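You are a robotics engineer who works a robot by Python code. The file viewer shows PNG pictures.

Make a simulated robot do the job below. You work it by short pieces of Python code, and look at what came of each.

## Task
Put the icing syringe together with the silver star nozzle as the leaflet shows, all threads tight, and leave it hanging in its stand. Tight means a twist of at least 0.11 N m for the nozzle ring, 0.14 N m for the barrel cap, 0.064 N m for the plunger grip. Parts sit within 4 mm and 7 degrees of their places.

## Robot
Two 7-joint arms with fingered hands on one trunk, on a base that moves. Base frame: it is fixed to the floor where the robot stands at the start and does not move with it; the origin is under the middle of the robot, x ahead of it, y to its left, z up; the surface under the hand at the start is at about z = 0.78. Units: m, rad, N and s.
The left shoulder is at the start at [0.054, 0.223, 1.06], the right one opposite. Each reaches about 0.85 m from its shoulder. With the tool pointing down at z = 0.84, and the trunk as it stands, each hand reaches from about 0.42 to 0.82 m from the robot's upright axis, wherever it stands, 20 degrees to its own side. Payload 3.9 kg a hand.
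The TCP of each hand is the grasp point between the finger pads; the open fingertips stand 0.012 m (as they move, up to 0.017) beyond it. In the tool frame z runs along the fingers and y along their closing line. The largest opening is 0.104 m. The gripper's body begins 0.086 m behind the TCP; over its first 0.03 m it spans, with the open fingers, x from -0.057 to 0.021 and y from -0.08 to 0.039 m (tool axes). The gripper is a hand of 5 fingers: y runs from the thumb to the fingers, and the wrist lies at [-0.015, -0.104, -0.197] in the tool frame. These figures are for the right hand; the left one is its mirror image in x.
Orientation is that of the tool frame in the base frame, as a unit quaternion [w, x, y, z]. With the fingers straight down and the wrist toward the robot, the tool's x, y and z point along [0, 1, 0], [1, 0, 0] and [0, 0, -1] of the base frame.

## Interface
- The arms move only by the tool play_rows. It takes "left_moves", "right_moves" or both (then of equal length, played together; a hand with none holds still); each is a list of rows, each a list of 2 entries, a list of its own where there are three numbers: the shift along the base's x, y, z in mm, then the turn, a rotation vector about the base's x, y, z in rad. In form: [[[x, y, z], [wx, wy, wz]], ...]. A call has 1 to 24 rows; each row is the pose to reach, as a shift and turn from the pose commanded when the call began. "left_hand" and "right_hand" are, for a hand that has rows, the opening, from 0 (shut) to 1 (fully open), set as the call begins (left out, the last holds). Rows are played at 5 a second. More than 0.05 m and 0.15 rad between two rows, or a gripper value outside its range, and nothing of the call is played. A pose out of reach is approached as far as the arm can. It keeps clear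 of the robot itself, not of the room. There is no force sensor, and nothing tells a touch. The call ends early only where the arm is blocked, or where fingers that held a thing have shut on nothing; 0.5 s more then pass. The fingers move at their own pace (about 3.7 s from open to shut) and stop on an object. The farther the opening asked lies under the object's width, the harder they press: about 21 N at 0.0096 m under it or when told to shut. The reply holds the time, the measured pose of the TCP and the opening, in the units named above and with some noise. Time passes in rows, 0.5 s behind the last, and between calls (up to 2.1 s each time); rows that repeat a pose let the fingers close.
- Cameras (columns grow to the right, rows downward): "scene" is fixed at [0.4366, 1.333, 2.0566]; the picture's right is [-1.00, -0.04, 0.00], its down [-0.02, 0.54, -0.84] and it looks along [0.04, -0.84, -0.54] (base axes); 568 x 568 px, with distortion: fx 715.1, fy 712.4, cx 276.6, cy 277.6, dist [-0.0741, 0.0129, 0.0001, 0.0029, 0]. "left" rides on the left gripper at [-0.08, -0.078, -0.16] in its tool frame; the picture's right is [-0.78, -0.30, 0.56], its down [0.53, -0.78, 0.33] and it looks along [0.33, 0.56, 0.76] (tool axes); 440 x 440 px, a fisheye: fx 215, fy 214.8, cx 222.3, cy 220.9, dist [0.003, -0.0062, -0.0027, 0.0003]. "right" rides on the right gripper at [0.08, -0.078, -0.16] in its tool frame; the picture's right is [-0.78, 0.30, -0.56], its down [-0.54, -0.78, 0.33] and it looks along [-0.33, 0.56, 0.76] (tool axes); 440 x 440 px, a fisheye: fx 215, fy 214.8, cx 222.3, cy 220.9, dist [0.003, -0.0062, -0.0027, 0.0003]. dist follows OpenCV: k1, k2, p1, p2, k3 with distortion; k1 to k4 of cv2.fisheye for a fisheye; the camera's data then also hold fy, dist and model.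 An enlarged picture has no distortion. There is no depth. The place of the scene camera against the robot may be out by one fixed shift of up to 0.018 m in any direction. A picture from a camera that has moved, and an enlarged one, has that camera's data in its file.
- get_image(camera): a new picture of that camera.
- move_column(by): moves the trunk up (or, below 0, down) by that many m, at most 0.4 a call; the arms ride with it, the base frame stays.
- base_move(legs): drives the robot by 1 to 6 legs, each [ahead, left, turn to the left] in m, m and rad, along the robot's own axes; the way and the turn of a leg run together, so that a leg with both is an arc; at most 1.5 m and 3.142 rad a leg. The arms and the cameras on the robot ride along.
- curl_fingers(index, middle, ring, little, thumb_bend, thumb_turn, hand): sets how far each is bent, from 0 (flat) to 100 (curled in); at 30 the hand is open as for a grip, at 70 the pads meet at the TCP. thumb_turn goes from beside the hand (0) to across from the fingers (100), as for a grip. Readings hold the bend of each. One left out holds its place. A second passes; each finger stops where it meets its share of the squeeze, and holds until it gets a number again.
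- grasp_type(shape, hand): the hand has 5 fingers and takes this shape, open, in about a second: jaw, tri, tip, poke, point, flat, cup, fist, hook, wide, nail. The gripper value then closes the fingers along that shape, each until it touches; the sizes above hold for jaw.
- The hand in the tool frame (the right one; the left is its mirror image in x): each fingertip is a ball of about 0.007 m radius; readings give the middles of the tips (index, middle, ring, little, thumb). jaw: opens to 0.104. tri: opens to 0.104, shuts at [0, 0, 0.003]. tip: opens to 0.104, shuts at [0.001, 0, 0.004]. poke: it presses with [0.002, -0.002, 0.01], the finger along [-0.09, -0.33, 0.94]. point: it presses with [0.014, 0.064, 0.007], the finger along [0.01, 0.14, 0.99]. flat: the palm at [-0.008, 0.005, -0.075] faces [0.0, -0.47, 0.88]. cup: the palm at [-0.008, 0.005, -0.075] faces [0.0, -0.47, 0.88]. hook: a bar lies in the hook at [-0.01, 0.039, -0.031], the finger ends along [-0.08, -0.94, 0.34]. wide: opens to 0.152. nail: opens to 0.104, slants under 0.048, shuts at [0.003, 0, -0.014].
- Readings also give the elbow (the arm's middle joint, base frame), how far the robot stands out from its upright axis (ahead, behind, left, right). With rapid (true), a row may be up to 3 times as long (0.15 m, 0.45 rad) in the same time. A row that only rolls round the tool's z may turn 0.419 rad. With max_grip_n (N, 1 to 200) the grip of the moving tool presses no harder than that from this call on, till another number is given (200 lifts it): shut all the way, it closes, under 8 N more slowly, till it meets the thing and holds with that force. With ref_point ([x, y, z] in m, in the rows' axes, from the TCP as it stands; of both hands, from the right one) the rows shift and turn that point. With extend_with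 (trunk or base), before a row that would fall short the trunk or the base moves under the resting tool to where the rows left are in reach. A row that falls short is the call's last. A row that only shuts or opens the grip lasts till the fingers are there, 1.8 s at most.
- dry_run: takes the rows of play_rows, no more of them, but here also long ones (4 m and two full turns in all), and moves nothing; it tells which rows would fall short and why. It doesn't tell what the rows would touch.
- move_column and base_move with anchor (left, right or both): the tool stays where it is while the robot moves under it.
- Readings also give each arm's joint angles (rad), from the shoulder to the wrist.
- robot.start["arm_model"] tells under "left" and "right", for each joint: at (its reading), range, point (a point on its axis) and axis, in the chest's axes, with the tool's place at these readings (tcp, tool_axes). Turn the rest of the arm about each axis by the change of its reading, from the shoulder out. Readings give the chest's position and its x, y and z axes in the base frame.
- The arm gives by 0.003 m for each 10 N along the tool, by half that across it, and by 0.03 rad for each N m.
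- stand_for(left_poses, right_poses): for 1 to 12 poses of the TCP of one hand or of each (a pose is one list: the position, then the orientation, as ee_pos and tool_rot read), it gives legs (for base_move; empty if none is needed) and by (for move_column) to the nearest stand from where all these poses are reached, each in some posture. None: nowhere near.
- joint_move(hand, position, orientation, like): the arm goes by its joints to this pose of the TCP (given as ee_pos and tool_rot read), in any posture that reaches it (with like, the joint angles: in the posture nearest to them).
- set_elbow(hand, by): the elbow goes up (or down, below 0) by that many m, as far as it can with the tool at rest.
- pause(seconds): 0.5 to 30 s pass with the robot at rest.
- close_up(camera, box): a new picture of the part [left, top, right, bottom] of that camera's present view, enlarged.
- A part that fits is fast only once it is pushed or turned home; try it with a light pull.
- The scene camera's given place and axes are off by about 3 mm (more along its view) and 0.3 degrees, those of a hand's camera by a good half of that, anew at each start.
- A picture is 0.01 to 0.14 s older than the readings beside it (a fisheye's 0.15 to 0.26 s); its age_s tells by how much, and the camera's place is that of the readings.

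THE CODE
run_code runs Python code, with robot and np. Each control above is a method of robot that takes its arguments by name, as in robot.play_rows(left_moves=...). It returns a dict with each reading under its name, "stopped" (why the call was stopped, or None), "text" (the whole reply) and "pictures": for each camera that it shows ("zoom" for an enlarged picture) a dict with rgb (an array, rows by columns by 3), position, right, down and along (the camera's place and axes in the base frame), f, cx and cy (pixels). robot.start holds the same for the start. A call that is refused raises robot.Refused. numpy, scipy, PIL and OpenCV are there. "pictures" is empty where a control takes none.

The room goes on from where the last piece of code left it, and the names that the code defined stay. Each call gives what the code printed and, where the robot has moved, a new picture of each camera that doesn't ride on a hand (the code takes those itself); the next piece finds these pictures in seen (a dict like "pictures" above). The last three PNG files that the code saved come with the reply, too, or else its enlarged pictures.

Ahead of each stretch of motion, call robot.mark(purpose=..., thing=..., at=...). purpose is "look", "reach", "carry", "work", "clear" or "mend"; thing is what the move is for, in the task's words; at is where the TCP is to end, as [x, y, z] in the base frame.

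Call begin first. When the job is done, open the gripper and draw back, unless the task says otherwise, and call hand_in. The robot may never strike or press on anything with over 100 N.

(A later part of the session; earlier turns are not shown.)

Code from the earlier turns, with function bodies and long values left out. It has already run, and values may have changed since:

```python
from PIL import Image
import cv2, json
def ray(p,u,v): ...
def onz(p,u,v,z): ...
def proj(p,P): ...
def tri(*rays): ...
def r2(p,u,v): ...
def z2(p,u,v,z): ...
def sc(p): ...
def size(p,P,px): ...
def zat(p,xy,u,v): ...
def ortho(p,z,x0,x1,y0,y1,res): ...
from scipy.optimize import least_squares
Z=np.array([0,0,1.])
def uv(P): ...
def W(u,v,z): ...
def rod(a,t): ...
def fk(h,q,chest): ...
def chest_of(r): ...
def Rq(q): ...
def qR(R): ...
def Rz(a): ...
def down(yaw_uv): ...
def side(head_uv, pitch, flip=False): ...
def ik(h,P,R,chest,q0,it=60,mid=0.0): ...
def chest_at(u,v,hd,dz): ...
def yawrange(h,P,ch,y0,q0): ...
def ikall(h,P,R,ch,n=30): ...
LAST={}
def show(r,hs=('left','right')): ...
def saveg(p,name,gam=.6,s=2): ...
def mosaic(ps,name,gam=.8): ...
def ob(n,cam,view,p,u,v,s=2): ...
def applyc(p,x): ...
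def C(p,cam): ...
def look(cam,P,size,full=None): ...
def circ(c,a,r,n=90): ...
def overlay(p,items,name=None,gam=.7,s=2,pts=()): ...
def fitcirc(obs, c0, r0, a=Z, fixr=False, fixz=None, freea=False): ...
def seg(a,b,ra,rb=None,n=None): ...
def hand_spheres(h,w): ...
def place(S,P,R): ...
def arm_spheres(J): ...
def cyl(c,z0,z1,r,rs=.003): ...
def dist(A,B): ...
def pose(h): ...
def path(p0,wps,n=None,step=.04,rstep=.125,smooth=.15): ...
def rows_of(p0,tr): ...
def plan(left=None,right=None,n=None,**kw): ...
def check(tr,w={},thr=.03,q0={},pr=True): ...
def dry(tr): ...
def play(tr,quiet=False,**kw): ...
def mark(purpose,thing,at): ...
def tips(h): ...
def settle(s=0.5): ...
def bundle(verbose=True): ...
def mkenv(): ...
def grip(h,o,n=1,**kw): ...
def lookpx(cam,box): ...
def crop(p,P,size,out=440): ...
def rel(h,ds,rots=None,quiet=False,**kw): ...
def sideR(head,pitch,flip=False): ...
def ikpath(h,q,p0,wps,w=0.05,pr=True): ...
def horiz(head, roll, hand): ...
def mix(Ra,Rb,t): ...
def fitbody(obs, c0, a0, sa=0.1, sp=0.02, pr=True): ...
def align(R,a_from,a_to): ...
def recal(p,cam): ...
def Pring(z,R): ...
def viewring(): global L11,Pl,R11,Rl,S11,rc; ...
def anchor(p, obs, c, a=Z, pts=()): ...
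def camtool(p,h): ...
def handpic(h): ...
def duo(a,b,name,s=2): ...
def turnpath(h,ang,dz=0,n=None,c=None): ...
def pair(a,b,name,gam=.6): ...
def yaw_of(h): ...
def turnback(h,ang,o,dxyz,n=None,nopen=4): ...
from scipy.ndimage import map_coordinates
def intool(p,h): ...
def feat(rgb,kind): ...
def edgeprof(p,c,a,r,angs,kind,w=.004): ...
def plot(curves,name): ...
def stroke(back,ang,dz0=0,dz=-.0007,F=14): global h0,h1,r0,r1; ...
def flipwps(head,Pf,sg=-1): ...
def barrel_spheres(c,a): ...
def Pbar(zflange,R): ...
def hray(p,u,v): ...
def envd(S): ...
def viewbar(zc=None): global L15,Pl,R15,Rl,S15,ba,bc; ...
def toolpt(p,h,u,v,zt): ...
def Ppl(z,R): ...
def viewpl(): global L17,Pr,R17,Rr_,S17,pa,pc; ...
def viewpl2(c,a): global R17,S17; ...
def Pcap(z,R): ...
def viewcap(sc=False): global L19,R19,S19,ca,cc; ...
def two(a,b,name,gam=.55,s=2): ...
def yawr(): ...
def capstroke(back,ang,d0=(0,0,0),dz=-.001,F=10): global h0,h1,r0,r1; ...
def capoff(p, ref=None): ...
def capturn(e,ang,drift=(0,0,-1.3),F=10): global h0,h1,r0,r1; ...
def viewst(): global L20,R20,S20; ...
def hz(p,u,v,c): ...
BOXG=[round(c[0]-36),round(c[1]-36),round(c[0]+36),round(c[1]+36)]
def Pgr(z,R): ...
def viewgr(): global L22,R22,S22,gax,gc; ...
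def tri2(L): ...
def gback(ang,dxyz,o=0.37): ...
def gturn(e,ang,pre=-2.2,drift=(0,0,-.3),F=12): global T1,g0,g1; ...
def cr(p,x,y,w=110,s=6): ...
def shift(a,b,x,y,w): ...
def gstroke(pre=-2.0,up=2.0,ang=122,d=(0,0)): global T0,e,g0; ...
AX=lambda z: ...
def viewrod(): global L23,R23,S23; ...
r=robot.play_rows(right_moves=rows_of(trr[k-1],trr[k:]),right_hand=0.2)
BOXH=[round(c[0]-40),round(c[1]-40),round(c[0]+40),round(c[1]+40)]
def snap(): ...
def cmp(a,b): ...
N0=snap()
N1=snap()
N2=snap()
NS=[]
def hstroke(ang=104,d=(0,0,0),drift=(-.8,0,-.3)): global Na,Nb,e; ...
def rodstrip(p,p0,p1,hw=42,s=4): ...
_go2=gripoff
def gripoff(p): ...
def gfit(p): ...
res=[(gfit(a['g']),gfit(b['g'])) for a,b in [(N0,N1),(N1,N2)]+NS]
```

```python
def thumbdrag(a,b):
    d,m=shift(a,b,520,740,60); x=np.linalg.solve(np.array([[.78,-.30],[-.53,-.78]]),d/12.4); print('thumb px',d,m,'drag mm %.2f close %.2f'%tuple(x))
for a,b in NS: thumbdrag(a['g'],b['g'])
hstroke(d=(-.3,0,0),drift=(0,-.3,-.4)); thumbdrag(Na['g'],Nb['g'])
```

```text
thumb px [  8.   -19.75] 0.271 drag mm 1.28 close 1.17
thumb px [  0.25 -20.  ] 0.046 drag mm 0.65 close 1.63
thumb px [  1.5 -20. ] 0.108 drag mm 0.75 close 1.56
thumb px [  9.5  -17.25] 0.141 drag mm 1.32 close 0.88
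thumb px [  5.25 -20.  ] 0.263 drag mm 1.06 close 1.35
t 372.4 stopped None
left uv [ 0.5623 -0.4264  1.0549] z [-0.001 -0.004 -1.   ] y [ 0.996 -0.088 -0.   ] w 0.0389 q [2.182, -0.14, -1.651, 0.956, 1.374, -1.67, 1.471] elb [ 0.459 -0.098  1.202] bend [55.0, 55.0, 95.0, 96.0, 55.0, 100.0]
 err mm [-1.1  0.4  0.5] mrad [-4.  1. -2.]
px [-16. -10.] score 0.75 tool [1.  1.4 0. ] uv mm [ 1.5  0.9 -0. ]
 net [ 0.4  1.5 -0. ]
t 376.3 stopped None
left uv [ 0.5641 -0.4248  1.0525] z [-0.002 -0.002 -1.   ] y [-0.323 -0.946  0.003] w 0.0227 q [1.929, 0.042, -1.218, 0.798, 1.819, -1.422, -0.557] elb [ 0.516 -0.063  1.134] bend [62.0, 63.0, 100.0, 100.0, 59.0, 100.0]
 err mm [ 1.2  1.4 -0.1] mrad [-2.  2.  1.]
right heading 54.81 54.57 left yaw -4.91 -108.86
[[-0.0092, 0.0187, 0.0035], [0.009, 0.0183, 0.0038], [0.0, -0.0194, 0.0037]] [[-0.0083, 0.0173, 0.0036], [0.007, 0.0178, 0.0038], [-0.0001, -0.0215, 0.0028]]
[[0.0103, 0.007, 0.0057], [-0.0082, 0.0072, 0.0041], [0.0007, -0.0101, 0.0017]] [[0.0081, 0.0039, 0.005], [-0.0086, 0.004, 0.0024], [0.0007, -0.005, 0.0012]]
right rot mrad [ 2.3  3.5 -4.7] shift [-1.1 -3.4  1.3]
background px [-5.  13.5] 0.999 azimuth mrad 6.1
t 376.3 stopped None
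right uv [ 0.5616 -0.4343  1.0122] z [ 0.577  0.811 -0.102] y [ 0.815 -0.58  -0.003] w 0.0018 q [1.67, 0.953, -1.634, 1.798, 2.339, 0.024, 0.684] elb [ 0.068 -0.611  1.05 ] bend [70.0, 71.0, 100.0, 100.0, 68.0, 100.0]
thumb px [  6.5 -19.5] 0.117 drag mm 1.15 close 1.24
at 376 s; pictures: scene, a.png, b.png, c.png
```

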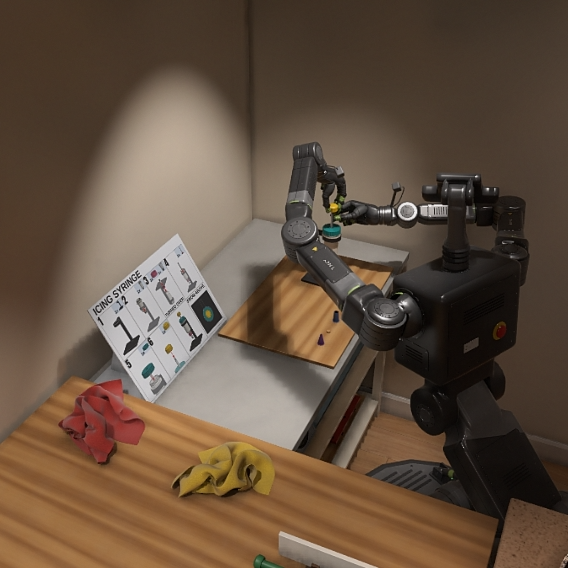

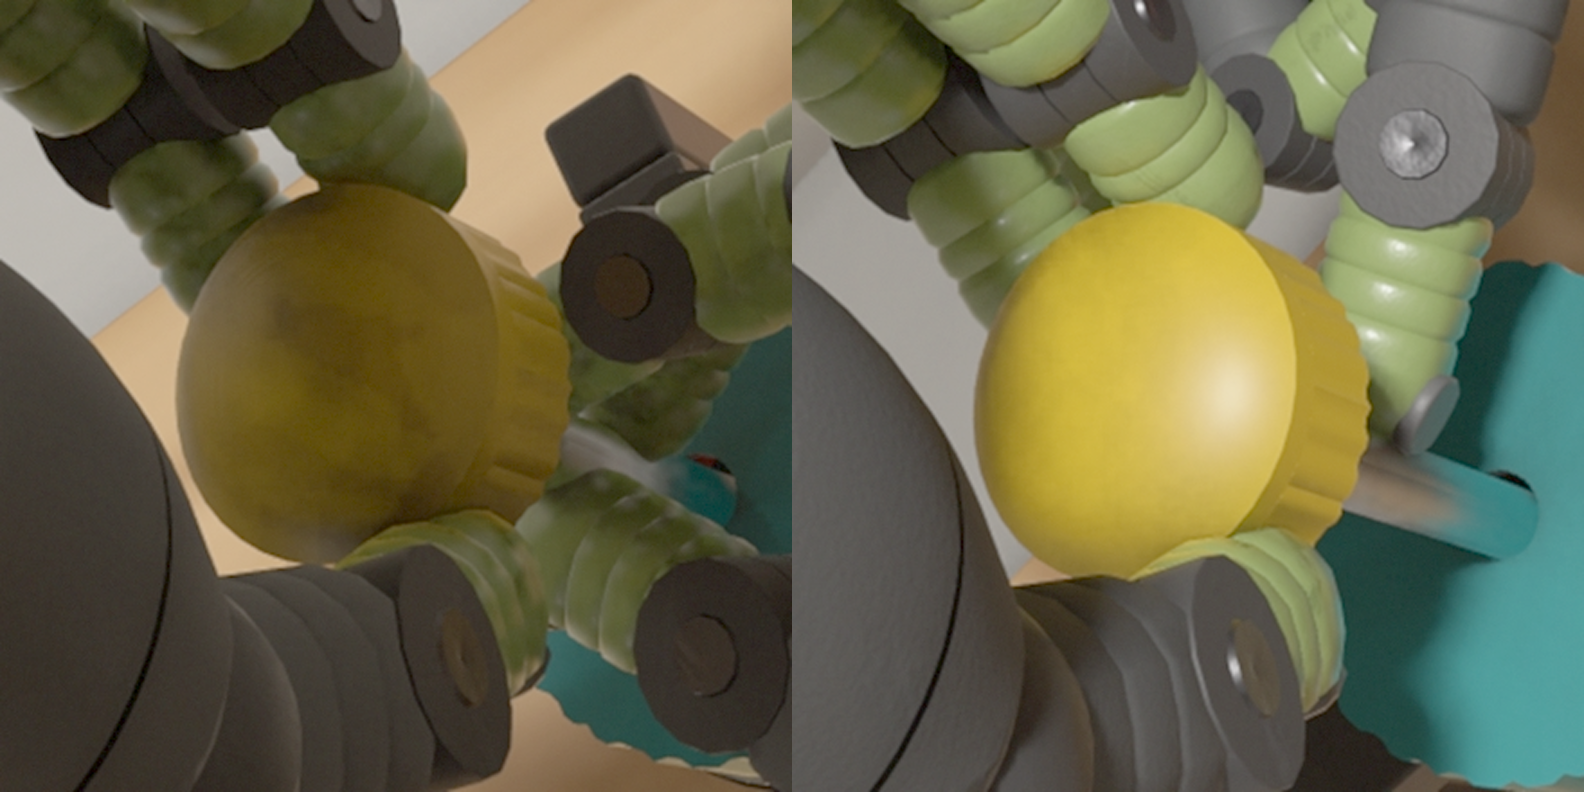

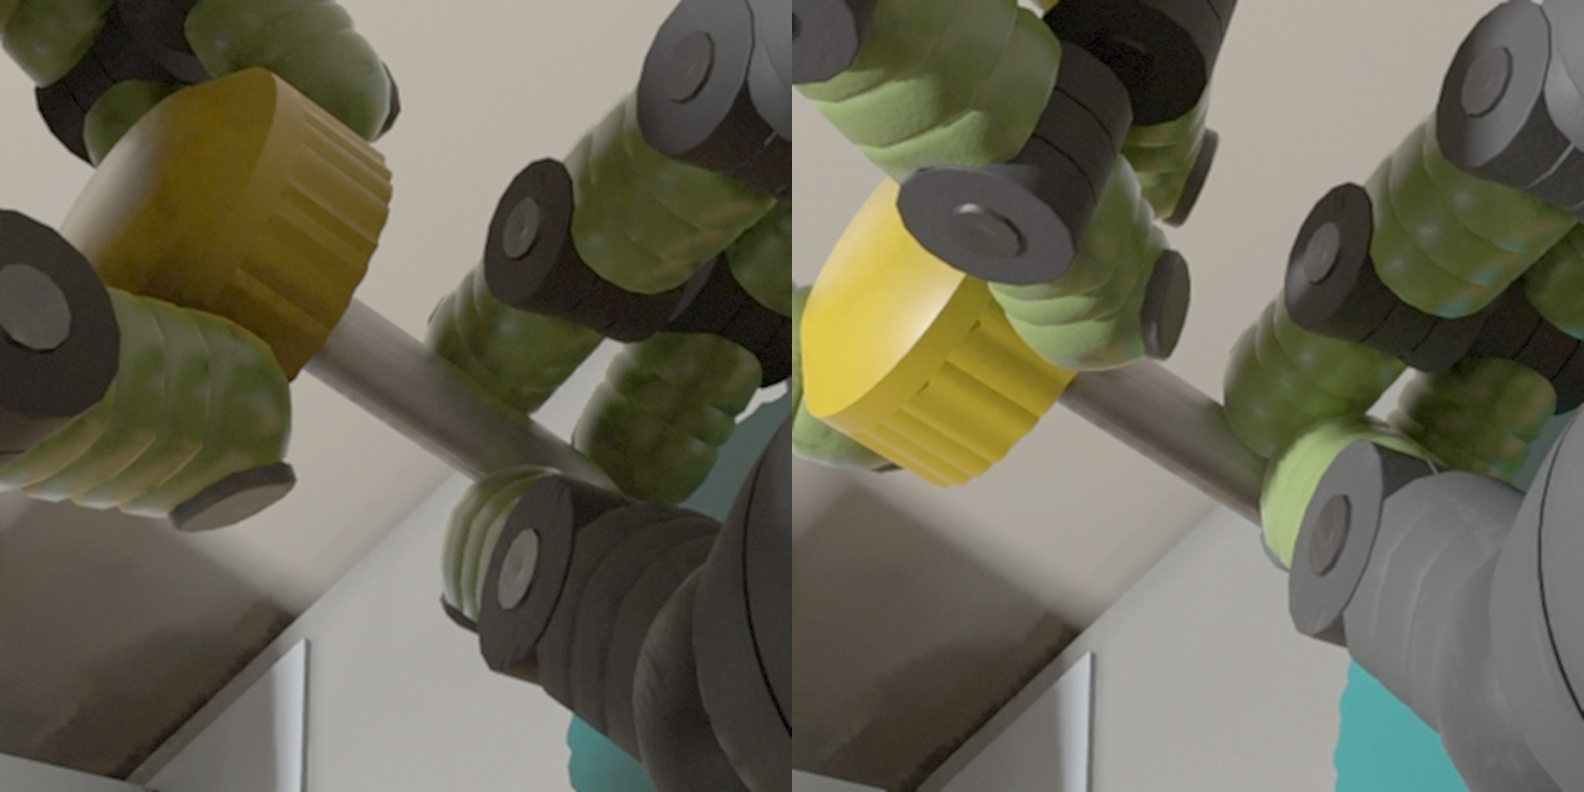

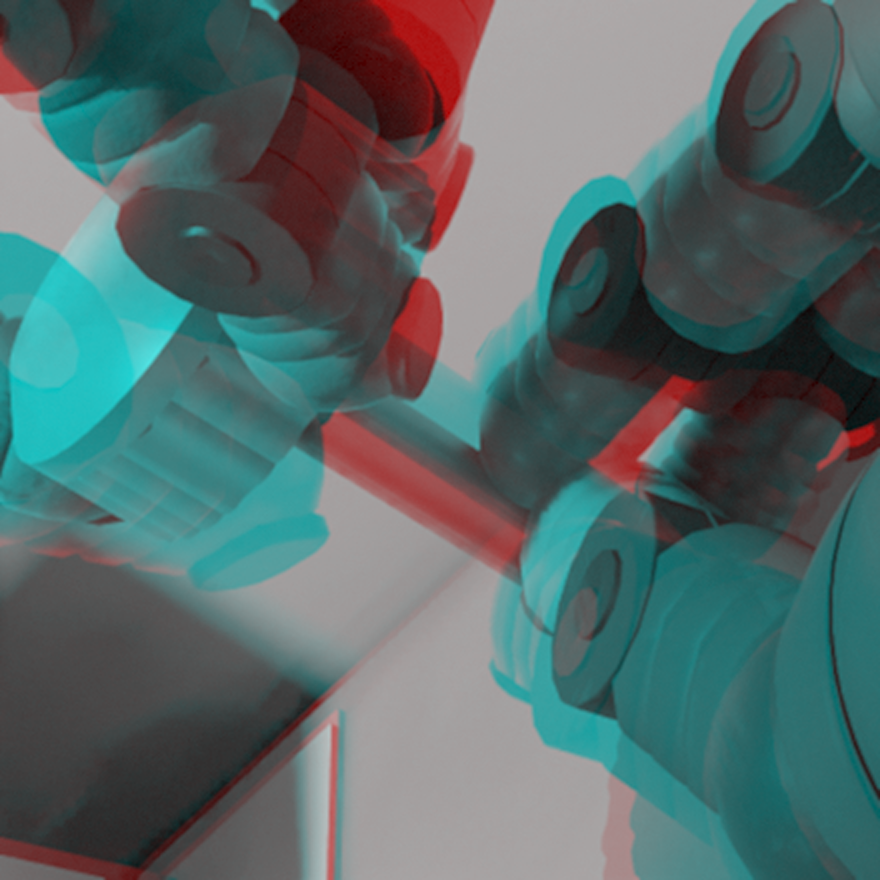

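```python
mark('mend','plunger',pose('right')[0])
rel('right',[(0,0,0)]*4,right_hand=0.2); show(LAST,('left',)); print(LAST['right_fingertips'])
viewrod(); overlay(intool(R23,'right'),[(np.array([0,0,.003]),pose('right')[1].T@Z,[(0,.0041),(.015,.0041),(-.015,.0041),(-.029,.0283)])],'a.png',gam=.55,pts=list(np.array(LAST['right_fingertips'])[[0,1,4]]))
```

```text
t 378.5 stopped None
right uv [ 0.5626 -0.4299  1.0118] z [ 0.573  0.813 -0.105] y [ 0.817 -0.576  0.   ] w 0.0211 q [1.677, 0.944, -1.646, 1.799, 2.342, 0.031, 0.686] elb [ 0.07  -0.607  1.048] bend [62.0, 62.0, 95.0, 96.0, 62.0, 100.0]
t 378.5 stopped None
left uv [ 0.5631 -0.4252  1.0541] z [-0.002 -0.    -1.   ] y [-0.323 -0.946  0.001] w 0.0228 q [1.93, 0.037, -1.218, 0.794, 1.819, -1.422, -0.555] elb [ 0.514 -0.066  1.141] bend [61.0, 63.0, 100.0, 100.0, 59.0, 100.0]
[[0.0093, 0.017, 0.0033], [-0.0088, 0.0185, 0.0043], [-0.025, -0.0068, -0.0545], [-0.0357, -0.0089, -0.0622], [0.0004, -0.019, 0.0035]]
at 379 s; pictures: scene, b.png, c.png, a.png
```

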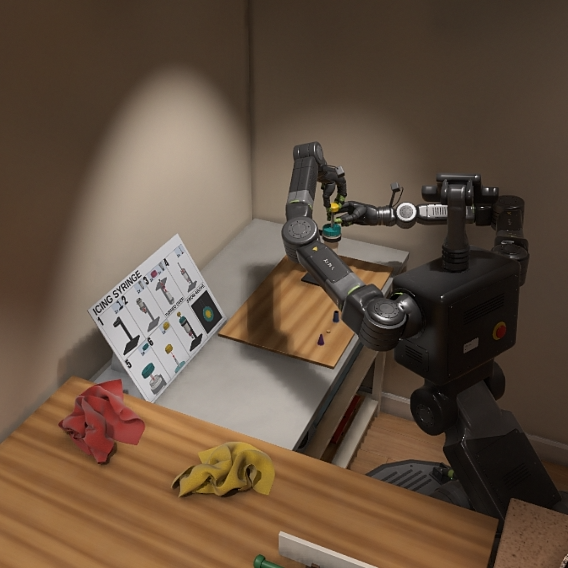

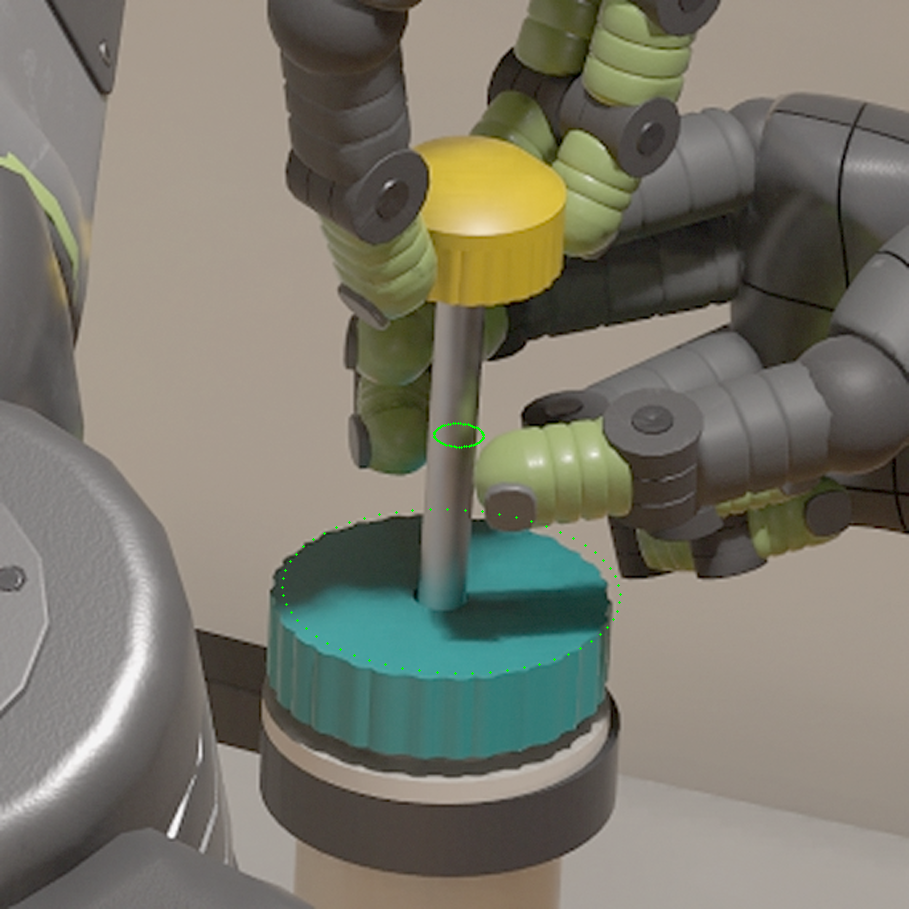

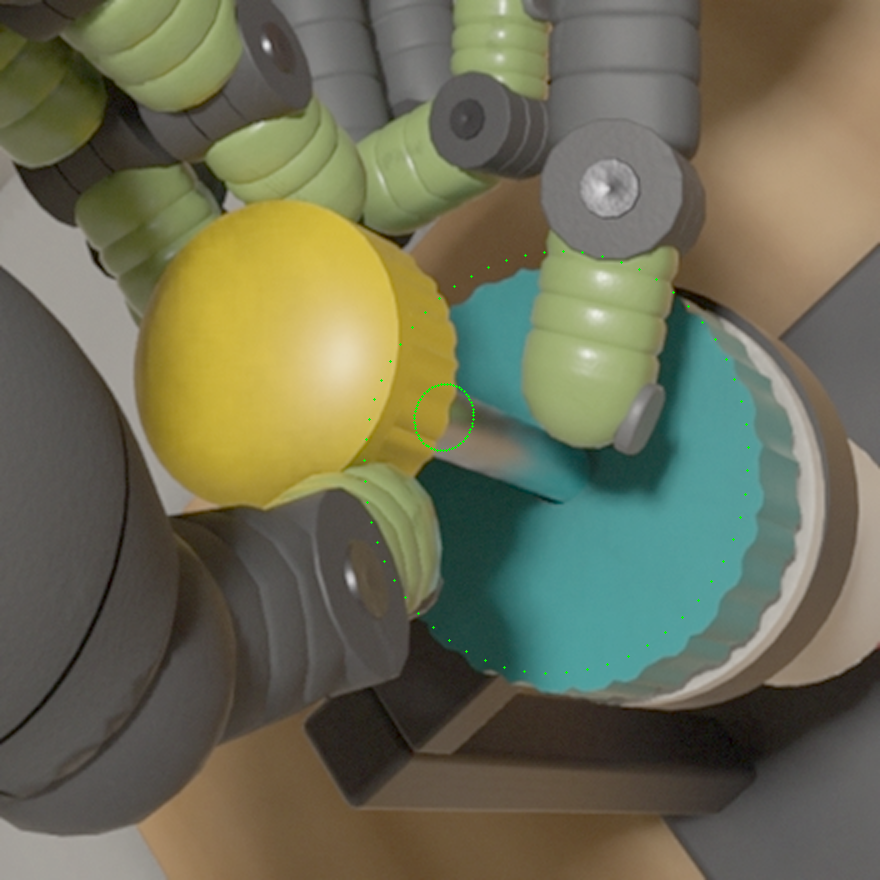

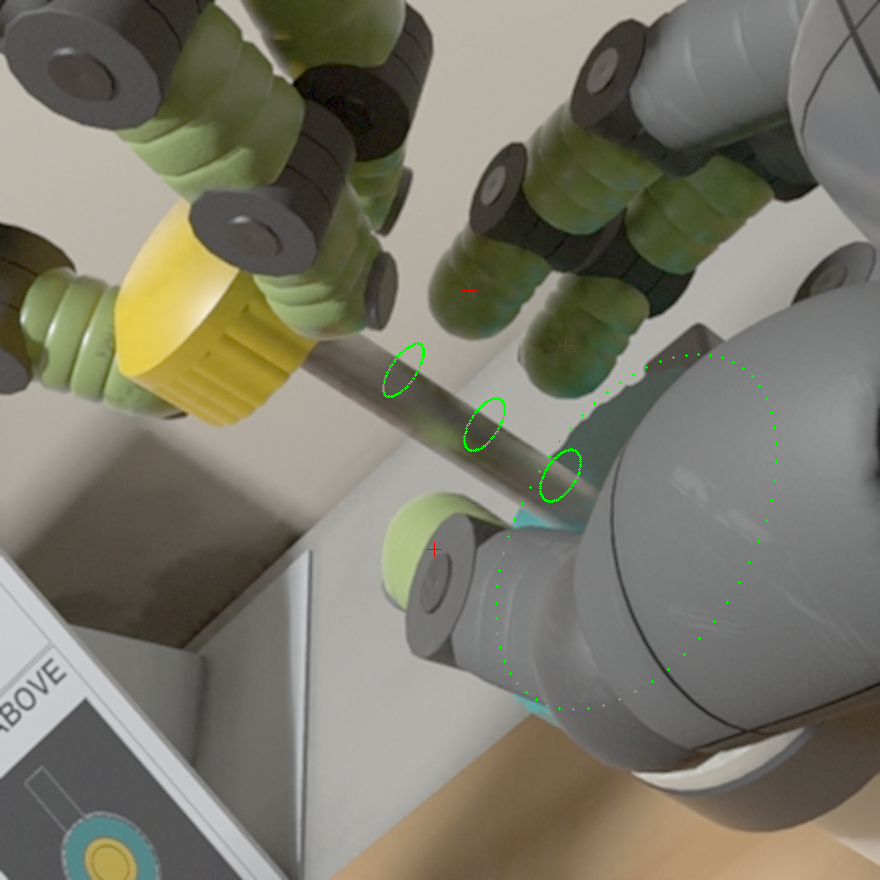

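```python
Pr,Rr_=pose('right'); RC=Pr+Rr_@np.array([0,-.0018,.0045])
Rh2=sideR(42,6); H2=RC-Rh2@np.array([0,-.0005,.0015]); H2[2]=Pr[2]-.001
tr=plan(right=[(H2,Rh2)],n=3); check(tr); tt=[(RC+Rz(np.radians(a))@(H2-RC),Rz(np.radians(a))@Rh2) for a in (6,12,18,24)]; check({'right':tt},{'right':.002}); dry({'right':tr['right']+tt})
play(tr); viewrod(); overlay(intool(R23,'right'),[(np.array([0,-.0005,.0015]),pose('right')[1].T@Z,[(0,.0041),(.015,.0041),(-.015,.0041),(-.028,.0283)])],'a.png',gam=.55,pts=list(np.array(LAST['right_fingertips'])[[0,1,4]]))
```

```text
rows 3 ikerr 0.0000 {('right', 'standring'): (0.0125, 2), ('right', 'rod'): (0.0042, 2), ('right', 'barrel'): (0.01, 2), ('right', 'cap'): (0.003, 2), 'LR': (0.0101, 2)} {'right': [2.09, 0.85, -2.19, 1.97, 2.62, 0.51, 0.66]}
rows 4 ikerr 0.0000 {('right', 'standring'): (0.012, 3), ('right', 'rod'): (-0.0048, 0), ('right', 'barrel'): (0.0093, 3), ('right', 'cap'): (0.0024, 3), 'LR': (0.0087, 2)} {'right': [1.2, 0.8, -0.94, 1.62, 2.11, -0.49, 0.65]}
every row is in reach
right fingertips at the last pose, as now bent (base frame): [[0.378, -0.615, 1.019], [0.377, -0.617, 1.002], [0.316, -0.641, 0.992], [0.31, -0.646, 0.981], [0.351, -0.59, 1.011]]
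t 379.6 stopped None
right uv [ 0.5619 -0.4257  1.0102] z [ 0.739  0.667 -0.096] y [ 0.67  -0.743 -0.003] w 0.0211 q [1.99, 0.887, -2.054, 1.972, 2.716, 0.476, 0.503] elb [ 0.083 -0.602  1.11 ] bend [62.0, 62.0, 95.0, 96.0, 62.0, 100.0]
 err mm [-1.1  0.9 -0.6] mrad [ 8. -5.  1.]
at 380 s; pictures: scene, b.png, c.png, a.png
```

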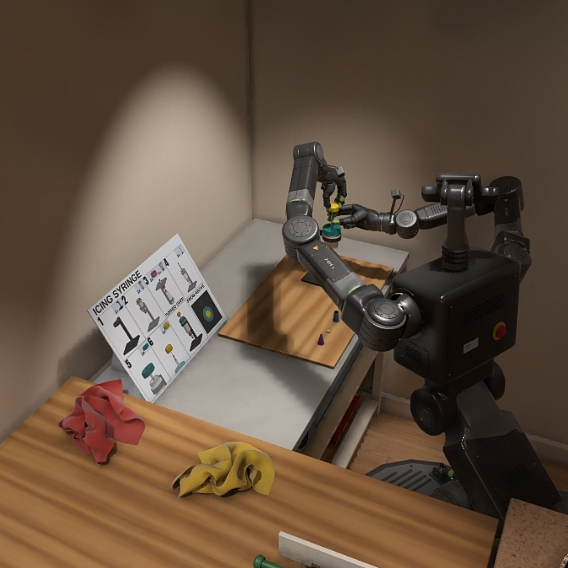

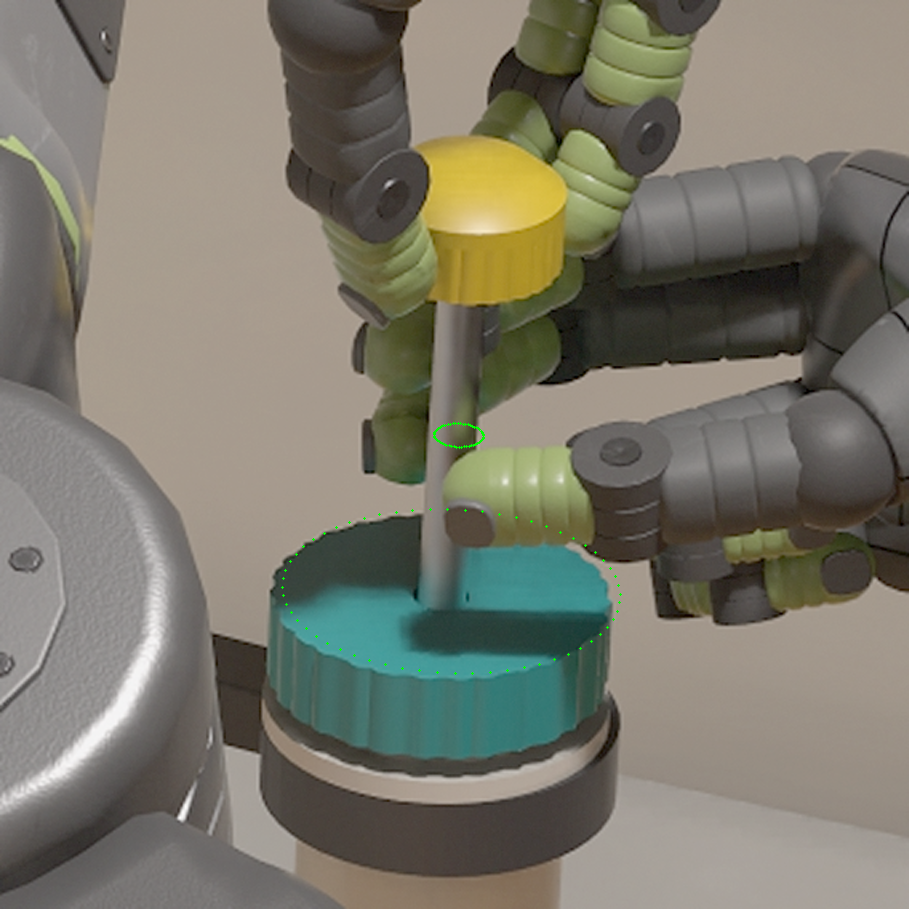

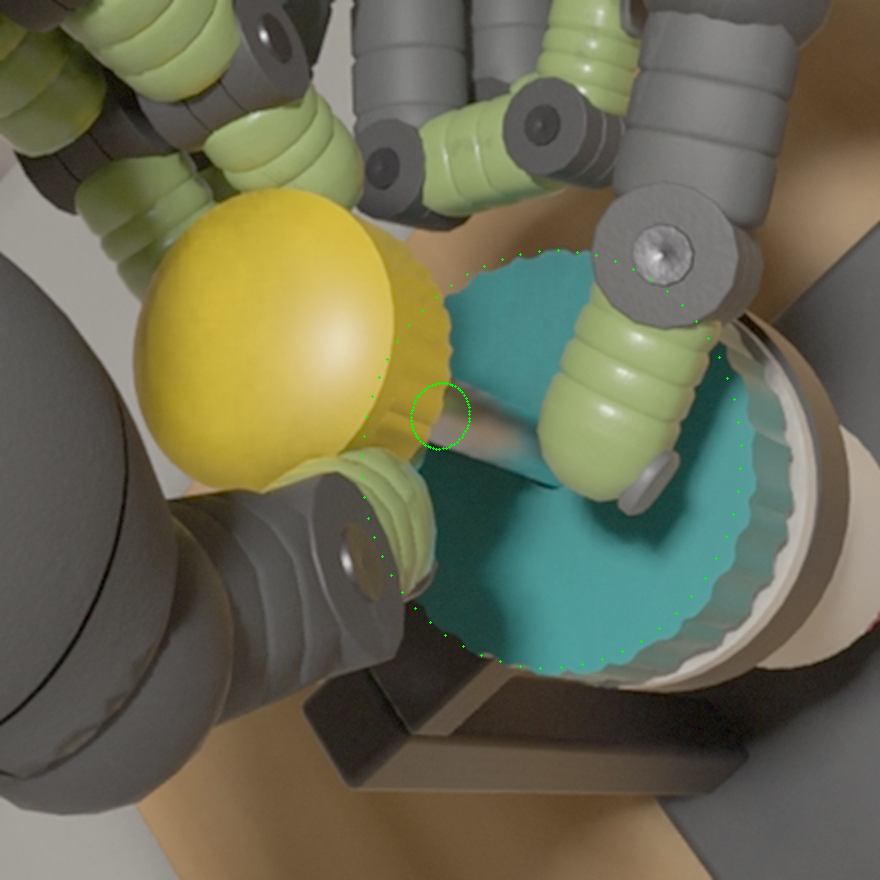

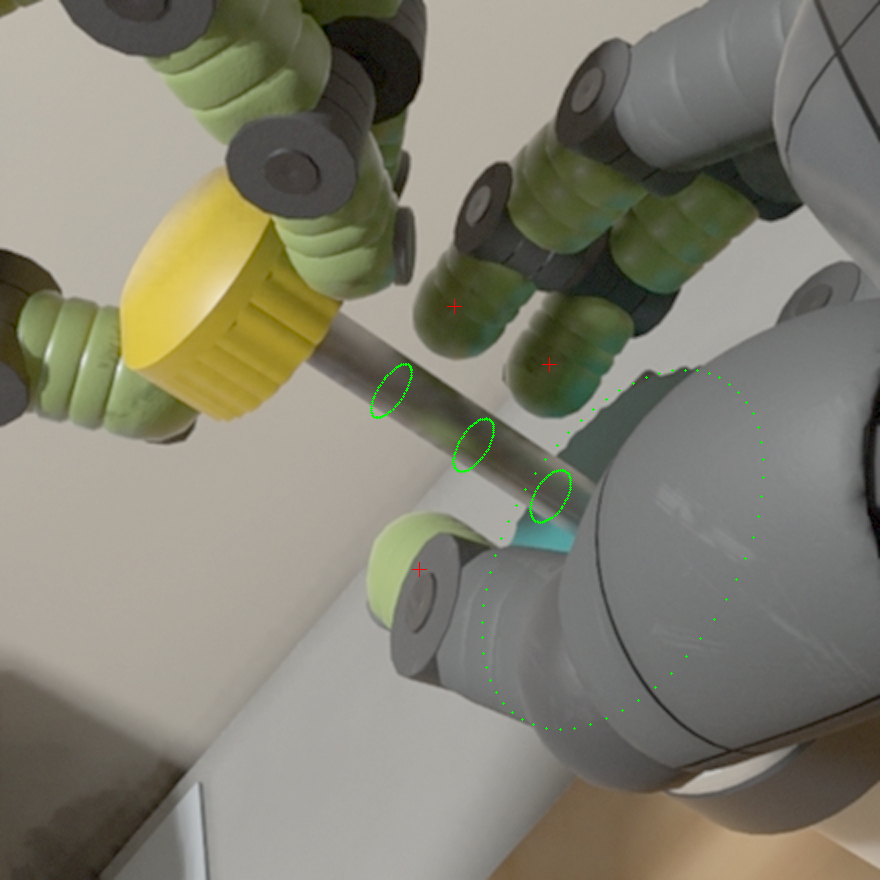

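```python
f=robot.get_image(camera='left')['pictures']['left']
def bx(P,w=37): c=proj(C(f,'left'),P)[0]; return [round(c[0]-w),round(c[1]-w),round(c[0]+w),round(c[1]+w)]
BOXF=bx(W(.466,-.2185,.81)); print(BOXF)
def snapL(): return dict(g=lookpx('left',BOXG),f=robot.get_image(camera='left')['pictures']['left'],h=lookpx('right',BOXH),yl=yaw_of('left'),pl=pose('left'),tl=np.array(LAST['left_fingertips'])[[0,1,4]].tolist(),tr=np.array(LAST['right_fingertips'])[[0,1,4]].tolist(),q=LAST['left_joint angles'])
K0=snapL(); mark('work','plunger grip',pose('right')[0])
rel('right',[(0.4,-.5,0)]*6,right_hand=0,max_grip_n=30); K1=snapL()
Pr,Rr_=pose('right'); RC=Pr+Rr_@np.array([0,-.001,.002])
play({'right':[(RC+Rz(np.radians(a))@(Pr-RC),Rz(np.radians(a))@Rr_) for a in (4,9,14,19,24)]}); K2=snapL()
for K in (K0,K1,K2): print('%.2f'%K['yl'],uv(K['pl'][0]),K['q'],K['tl'],K['tr'])
two(K0['g'],K2['g'],'a.png',s=1.8); duo(K0['g'],K2['g'],'b.png'); two(K1['h'],K2['h'],'c.png',s=1.8)
```

```text
[373, 279, 447, 353]
t 381.8 stopped None
right uv [ 0.5617 -0.4257  1.0108] z [ 0.736  0.67  -0.097] y [ 0.673 -0.74  -0.002] w 0.0034 q [1.99, 0.885, -2.054, 1.969, 2.714, 0.473, 0.503] elb [ 0.083 -0.602  1.11 ] bend [70.0, 69.0, 100.0, 100.0, 69.0, 100.0]
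t 383.2 stopped None
right uv [ 0.564  -0.4268  1.0109] z [ 0.404  0.909 -0.104] y [ 0.914 -0.407 -0.004] w 0.0034 q [1.363, 0.86, -1.183, 1.627, 2.36, -0.38, 0.494] elb [ 0.086 -0.597  0.988] bend [70.0, 70.0, 100.0, 100.0, 69.0, 100.0]
 err mm [ 1.4 -1.   0.1] mrad [-5.  5. -5.]
-108.86 [ 0.564  -0.4265  1.053 ] [1.946, 0.037, -1.255, 0.787, 1.855, -1.408, -0.56] [[-0.0079, 0.0179, 0.0045], [0.0087, 0.0177, 0.005], [-0.002, -0.0206, 0.0026]] [[0.0092, 0.0181, 0.0041], [-0.0088, 0.0185, 0.0043], [0.0004, -0.019, 0.0035]]
-108.86 [ 0.5637 -0.4266  1.0528] [1.946, 0.038, -1.255, 0.789, 1.855, -1.408, -0.56] [[-0.0079, 0.0179, 0.0045], [0.0087, 0.0177, 0.005], [-0.0002, -0.0205, 0.0032]] [[0.0086, 0.007, 0.0033], [-0.0111, 0.0085, 0.0046], [-0.0003, -0.0083, 0.0021]]
-108.75 [ 0.5648 -0.4259  1.0537] [1.946, 0.038, -1.255, 0.791, 1.854, -1.407, -0.559] [[-0.0092, 0.019, 0.0046], [0.0087, 0.0177, 0.005], [-0.0011, -0.02, 0.0029]] [[0.0076, 0.0062, 0.0024], [-0.011, 0.0074, 0.0022], [-0.0002, -0.009, 0.0034]]
at 383 s; pictures: scene, a.png, b.png, c.png
```

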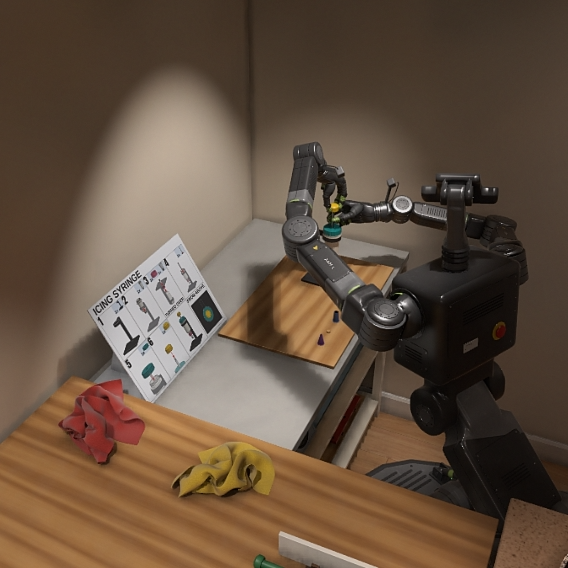

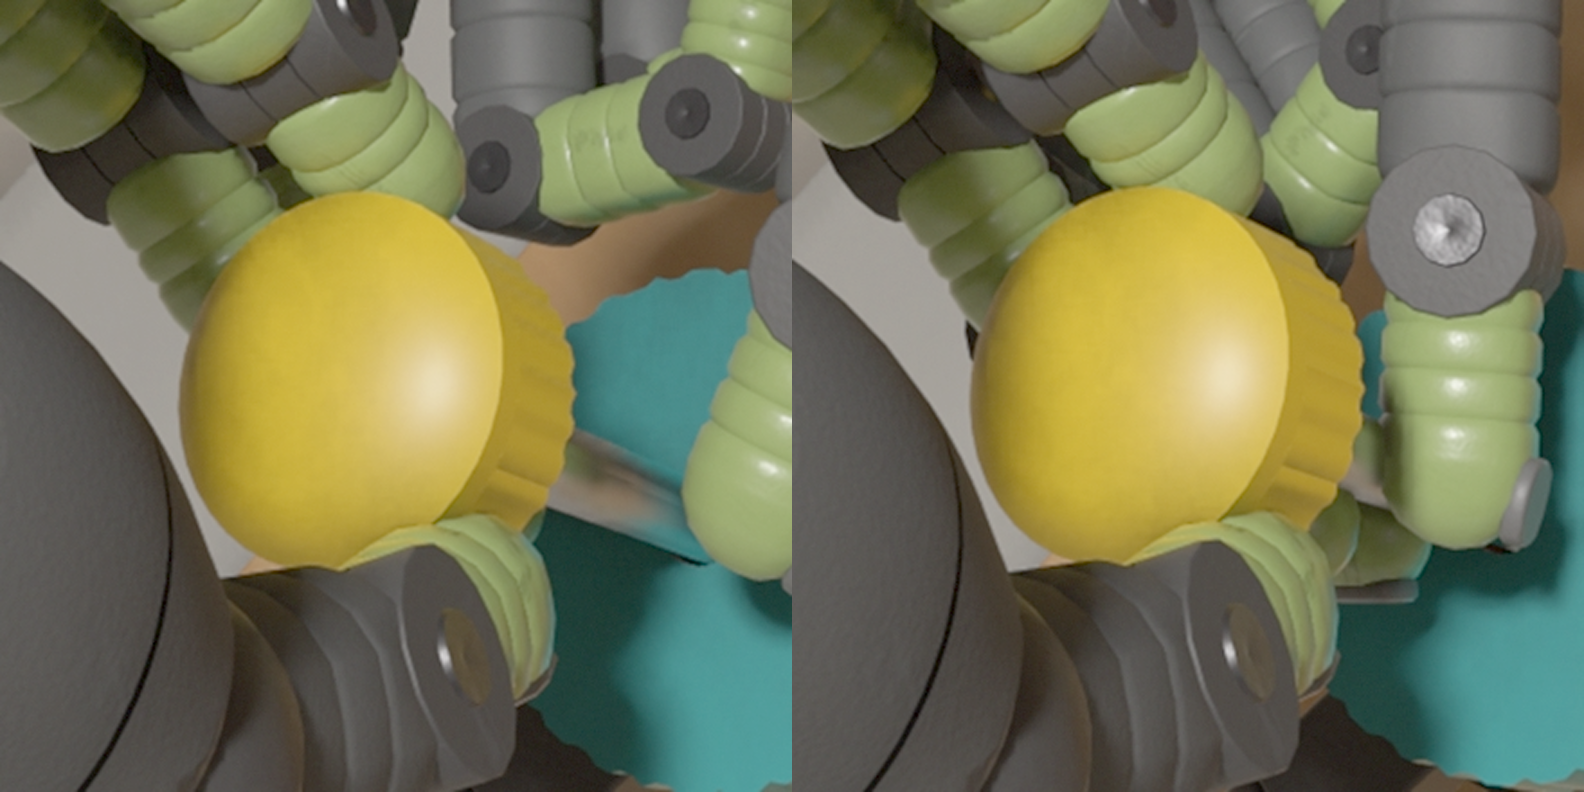

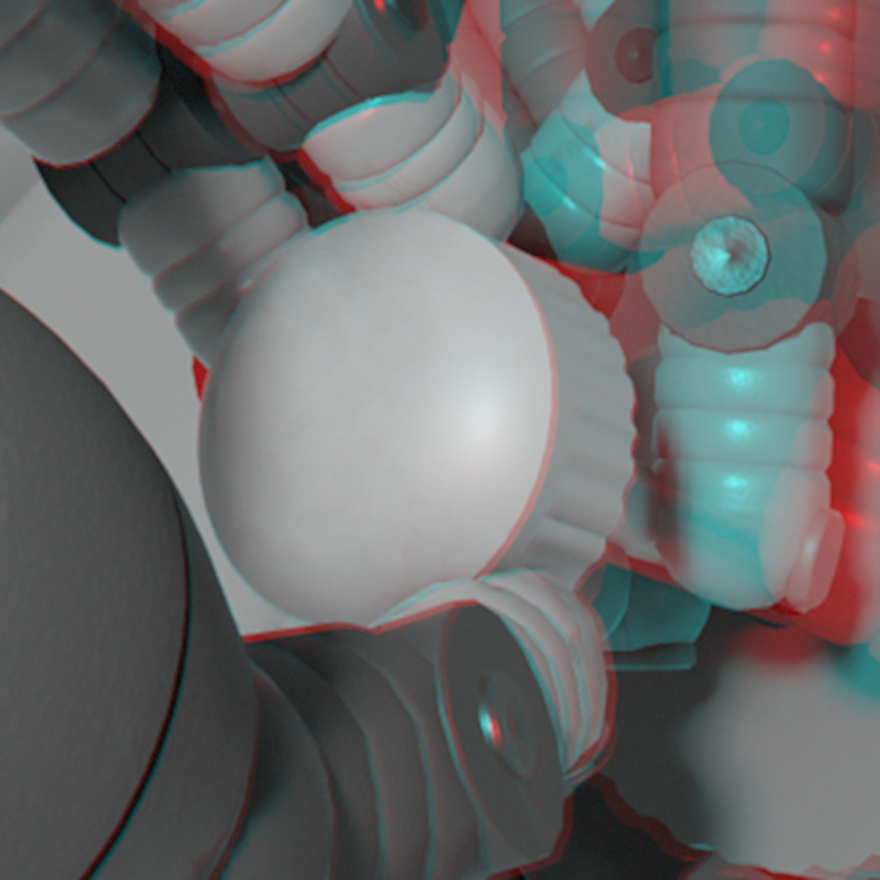

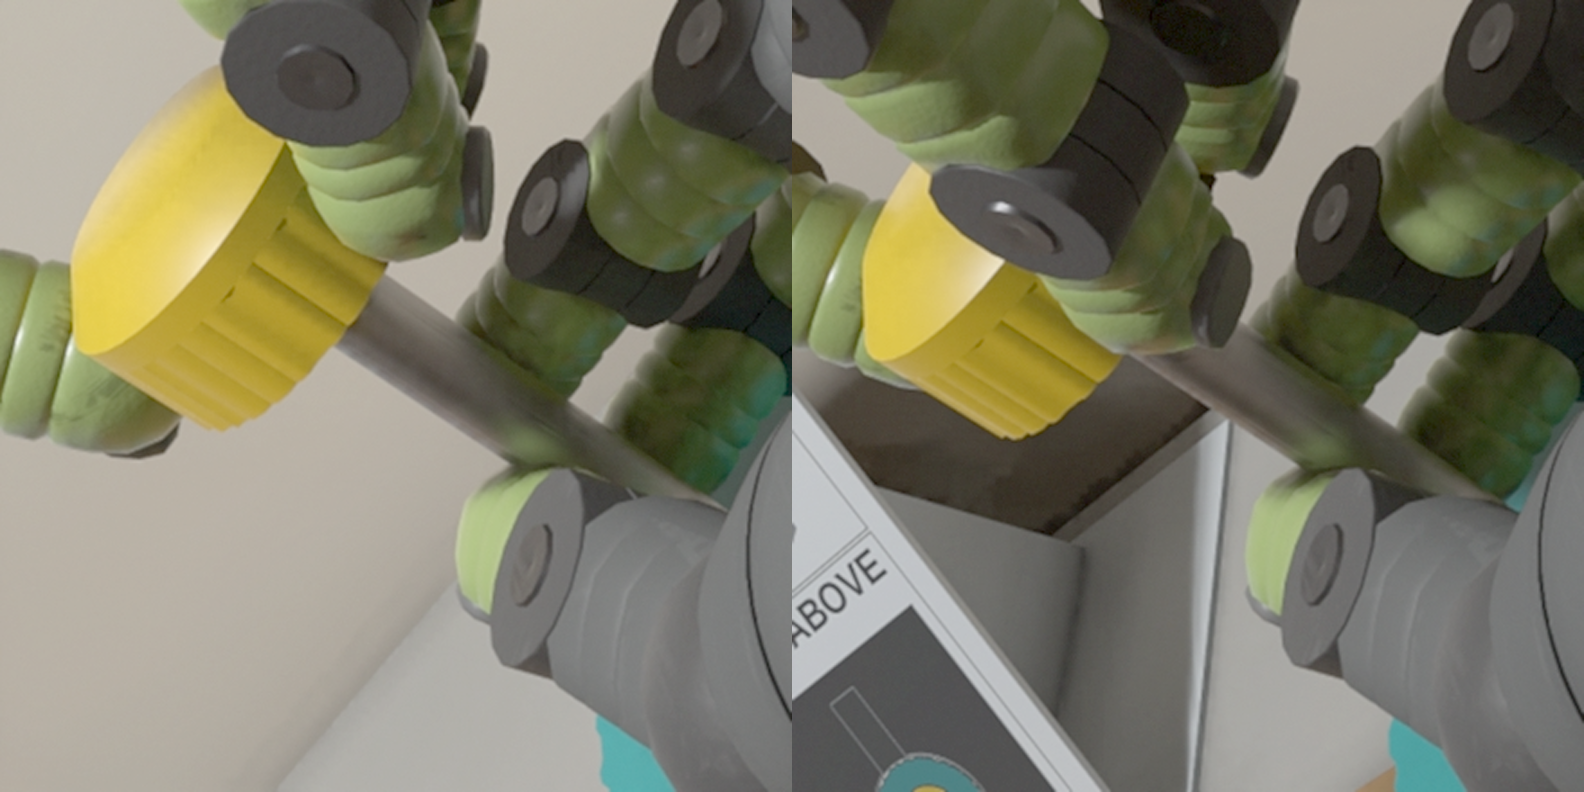

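```python
Image.fromarray(np.hstack([cv2.resize(K['f']['rgb'],None,fx=2,fy=2,interpolation=cv2.INTER_CUBIC) for K in (K0,K2)])).save('a.png'); print(K2['f'].get('age_s'),K2['g']['raw'].get('age_s'))
duo(K1['g'],K2['g'],'b.png'); K3=snapL(); duo(K2['g'],K3['g'],'c.png')
```

```text
0.24 0.24
at 383 s; pictures: a.png, b.png, c.png
```

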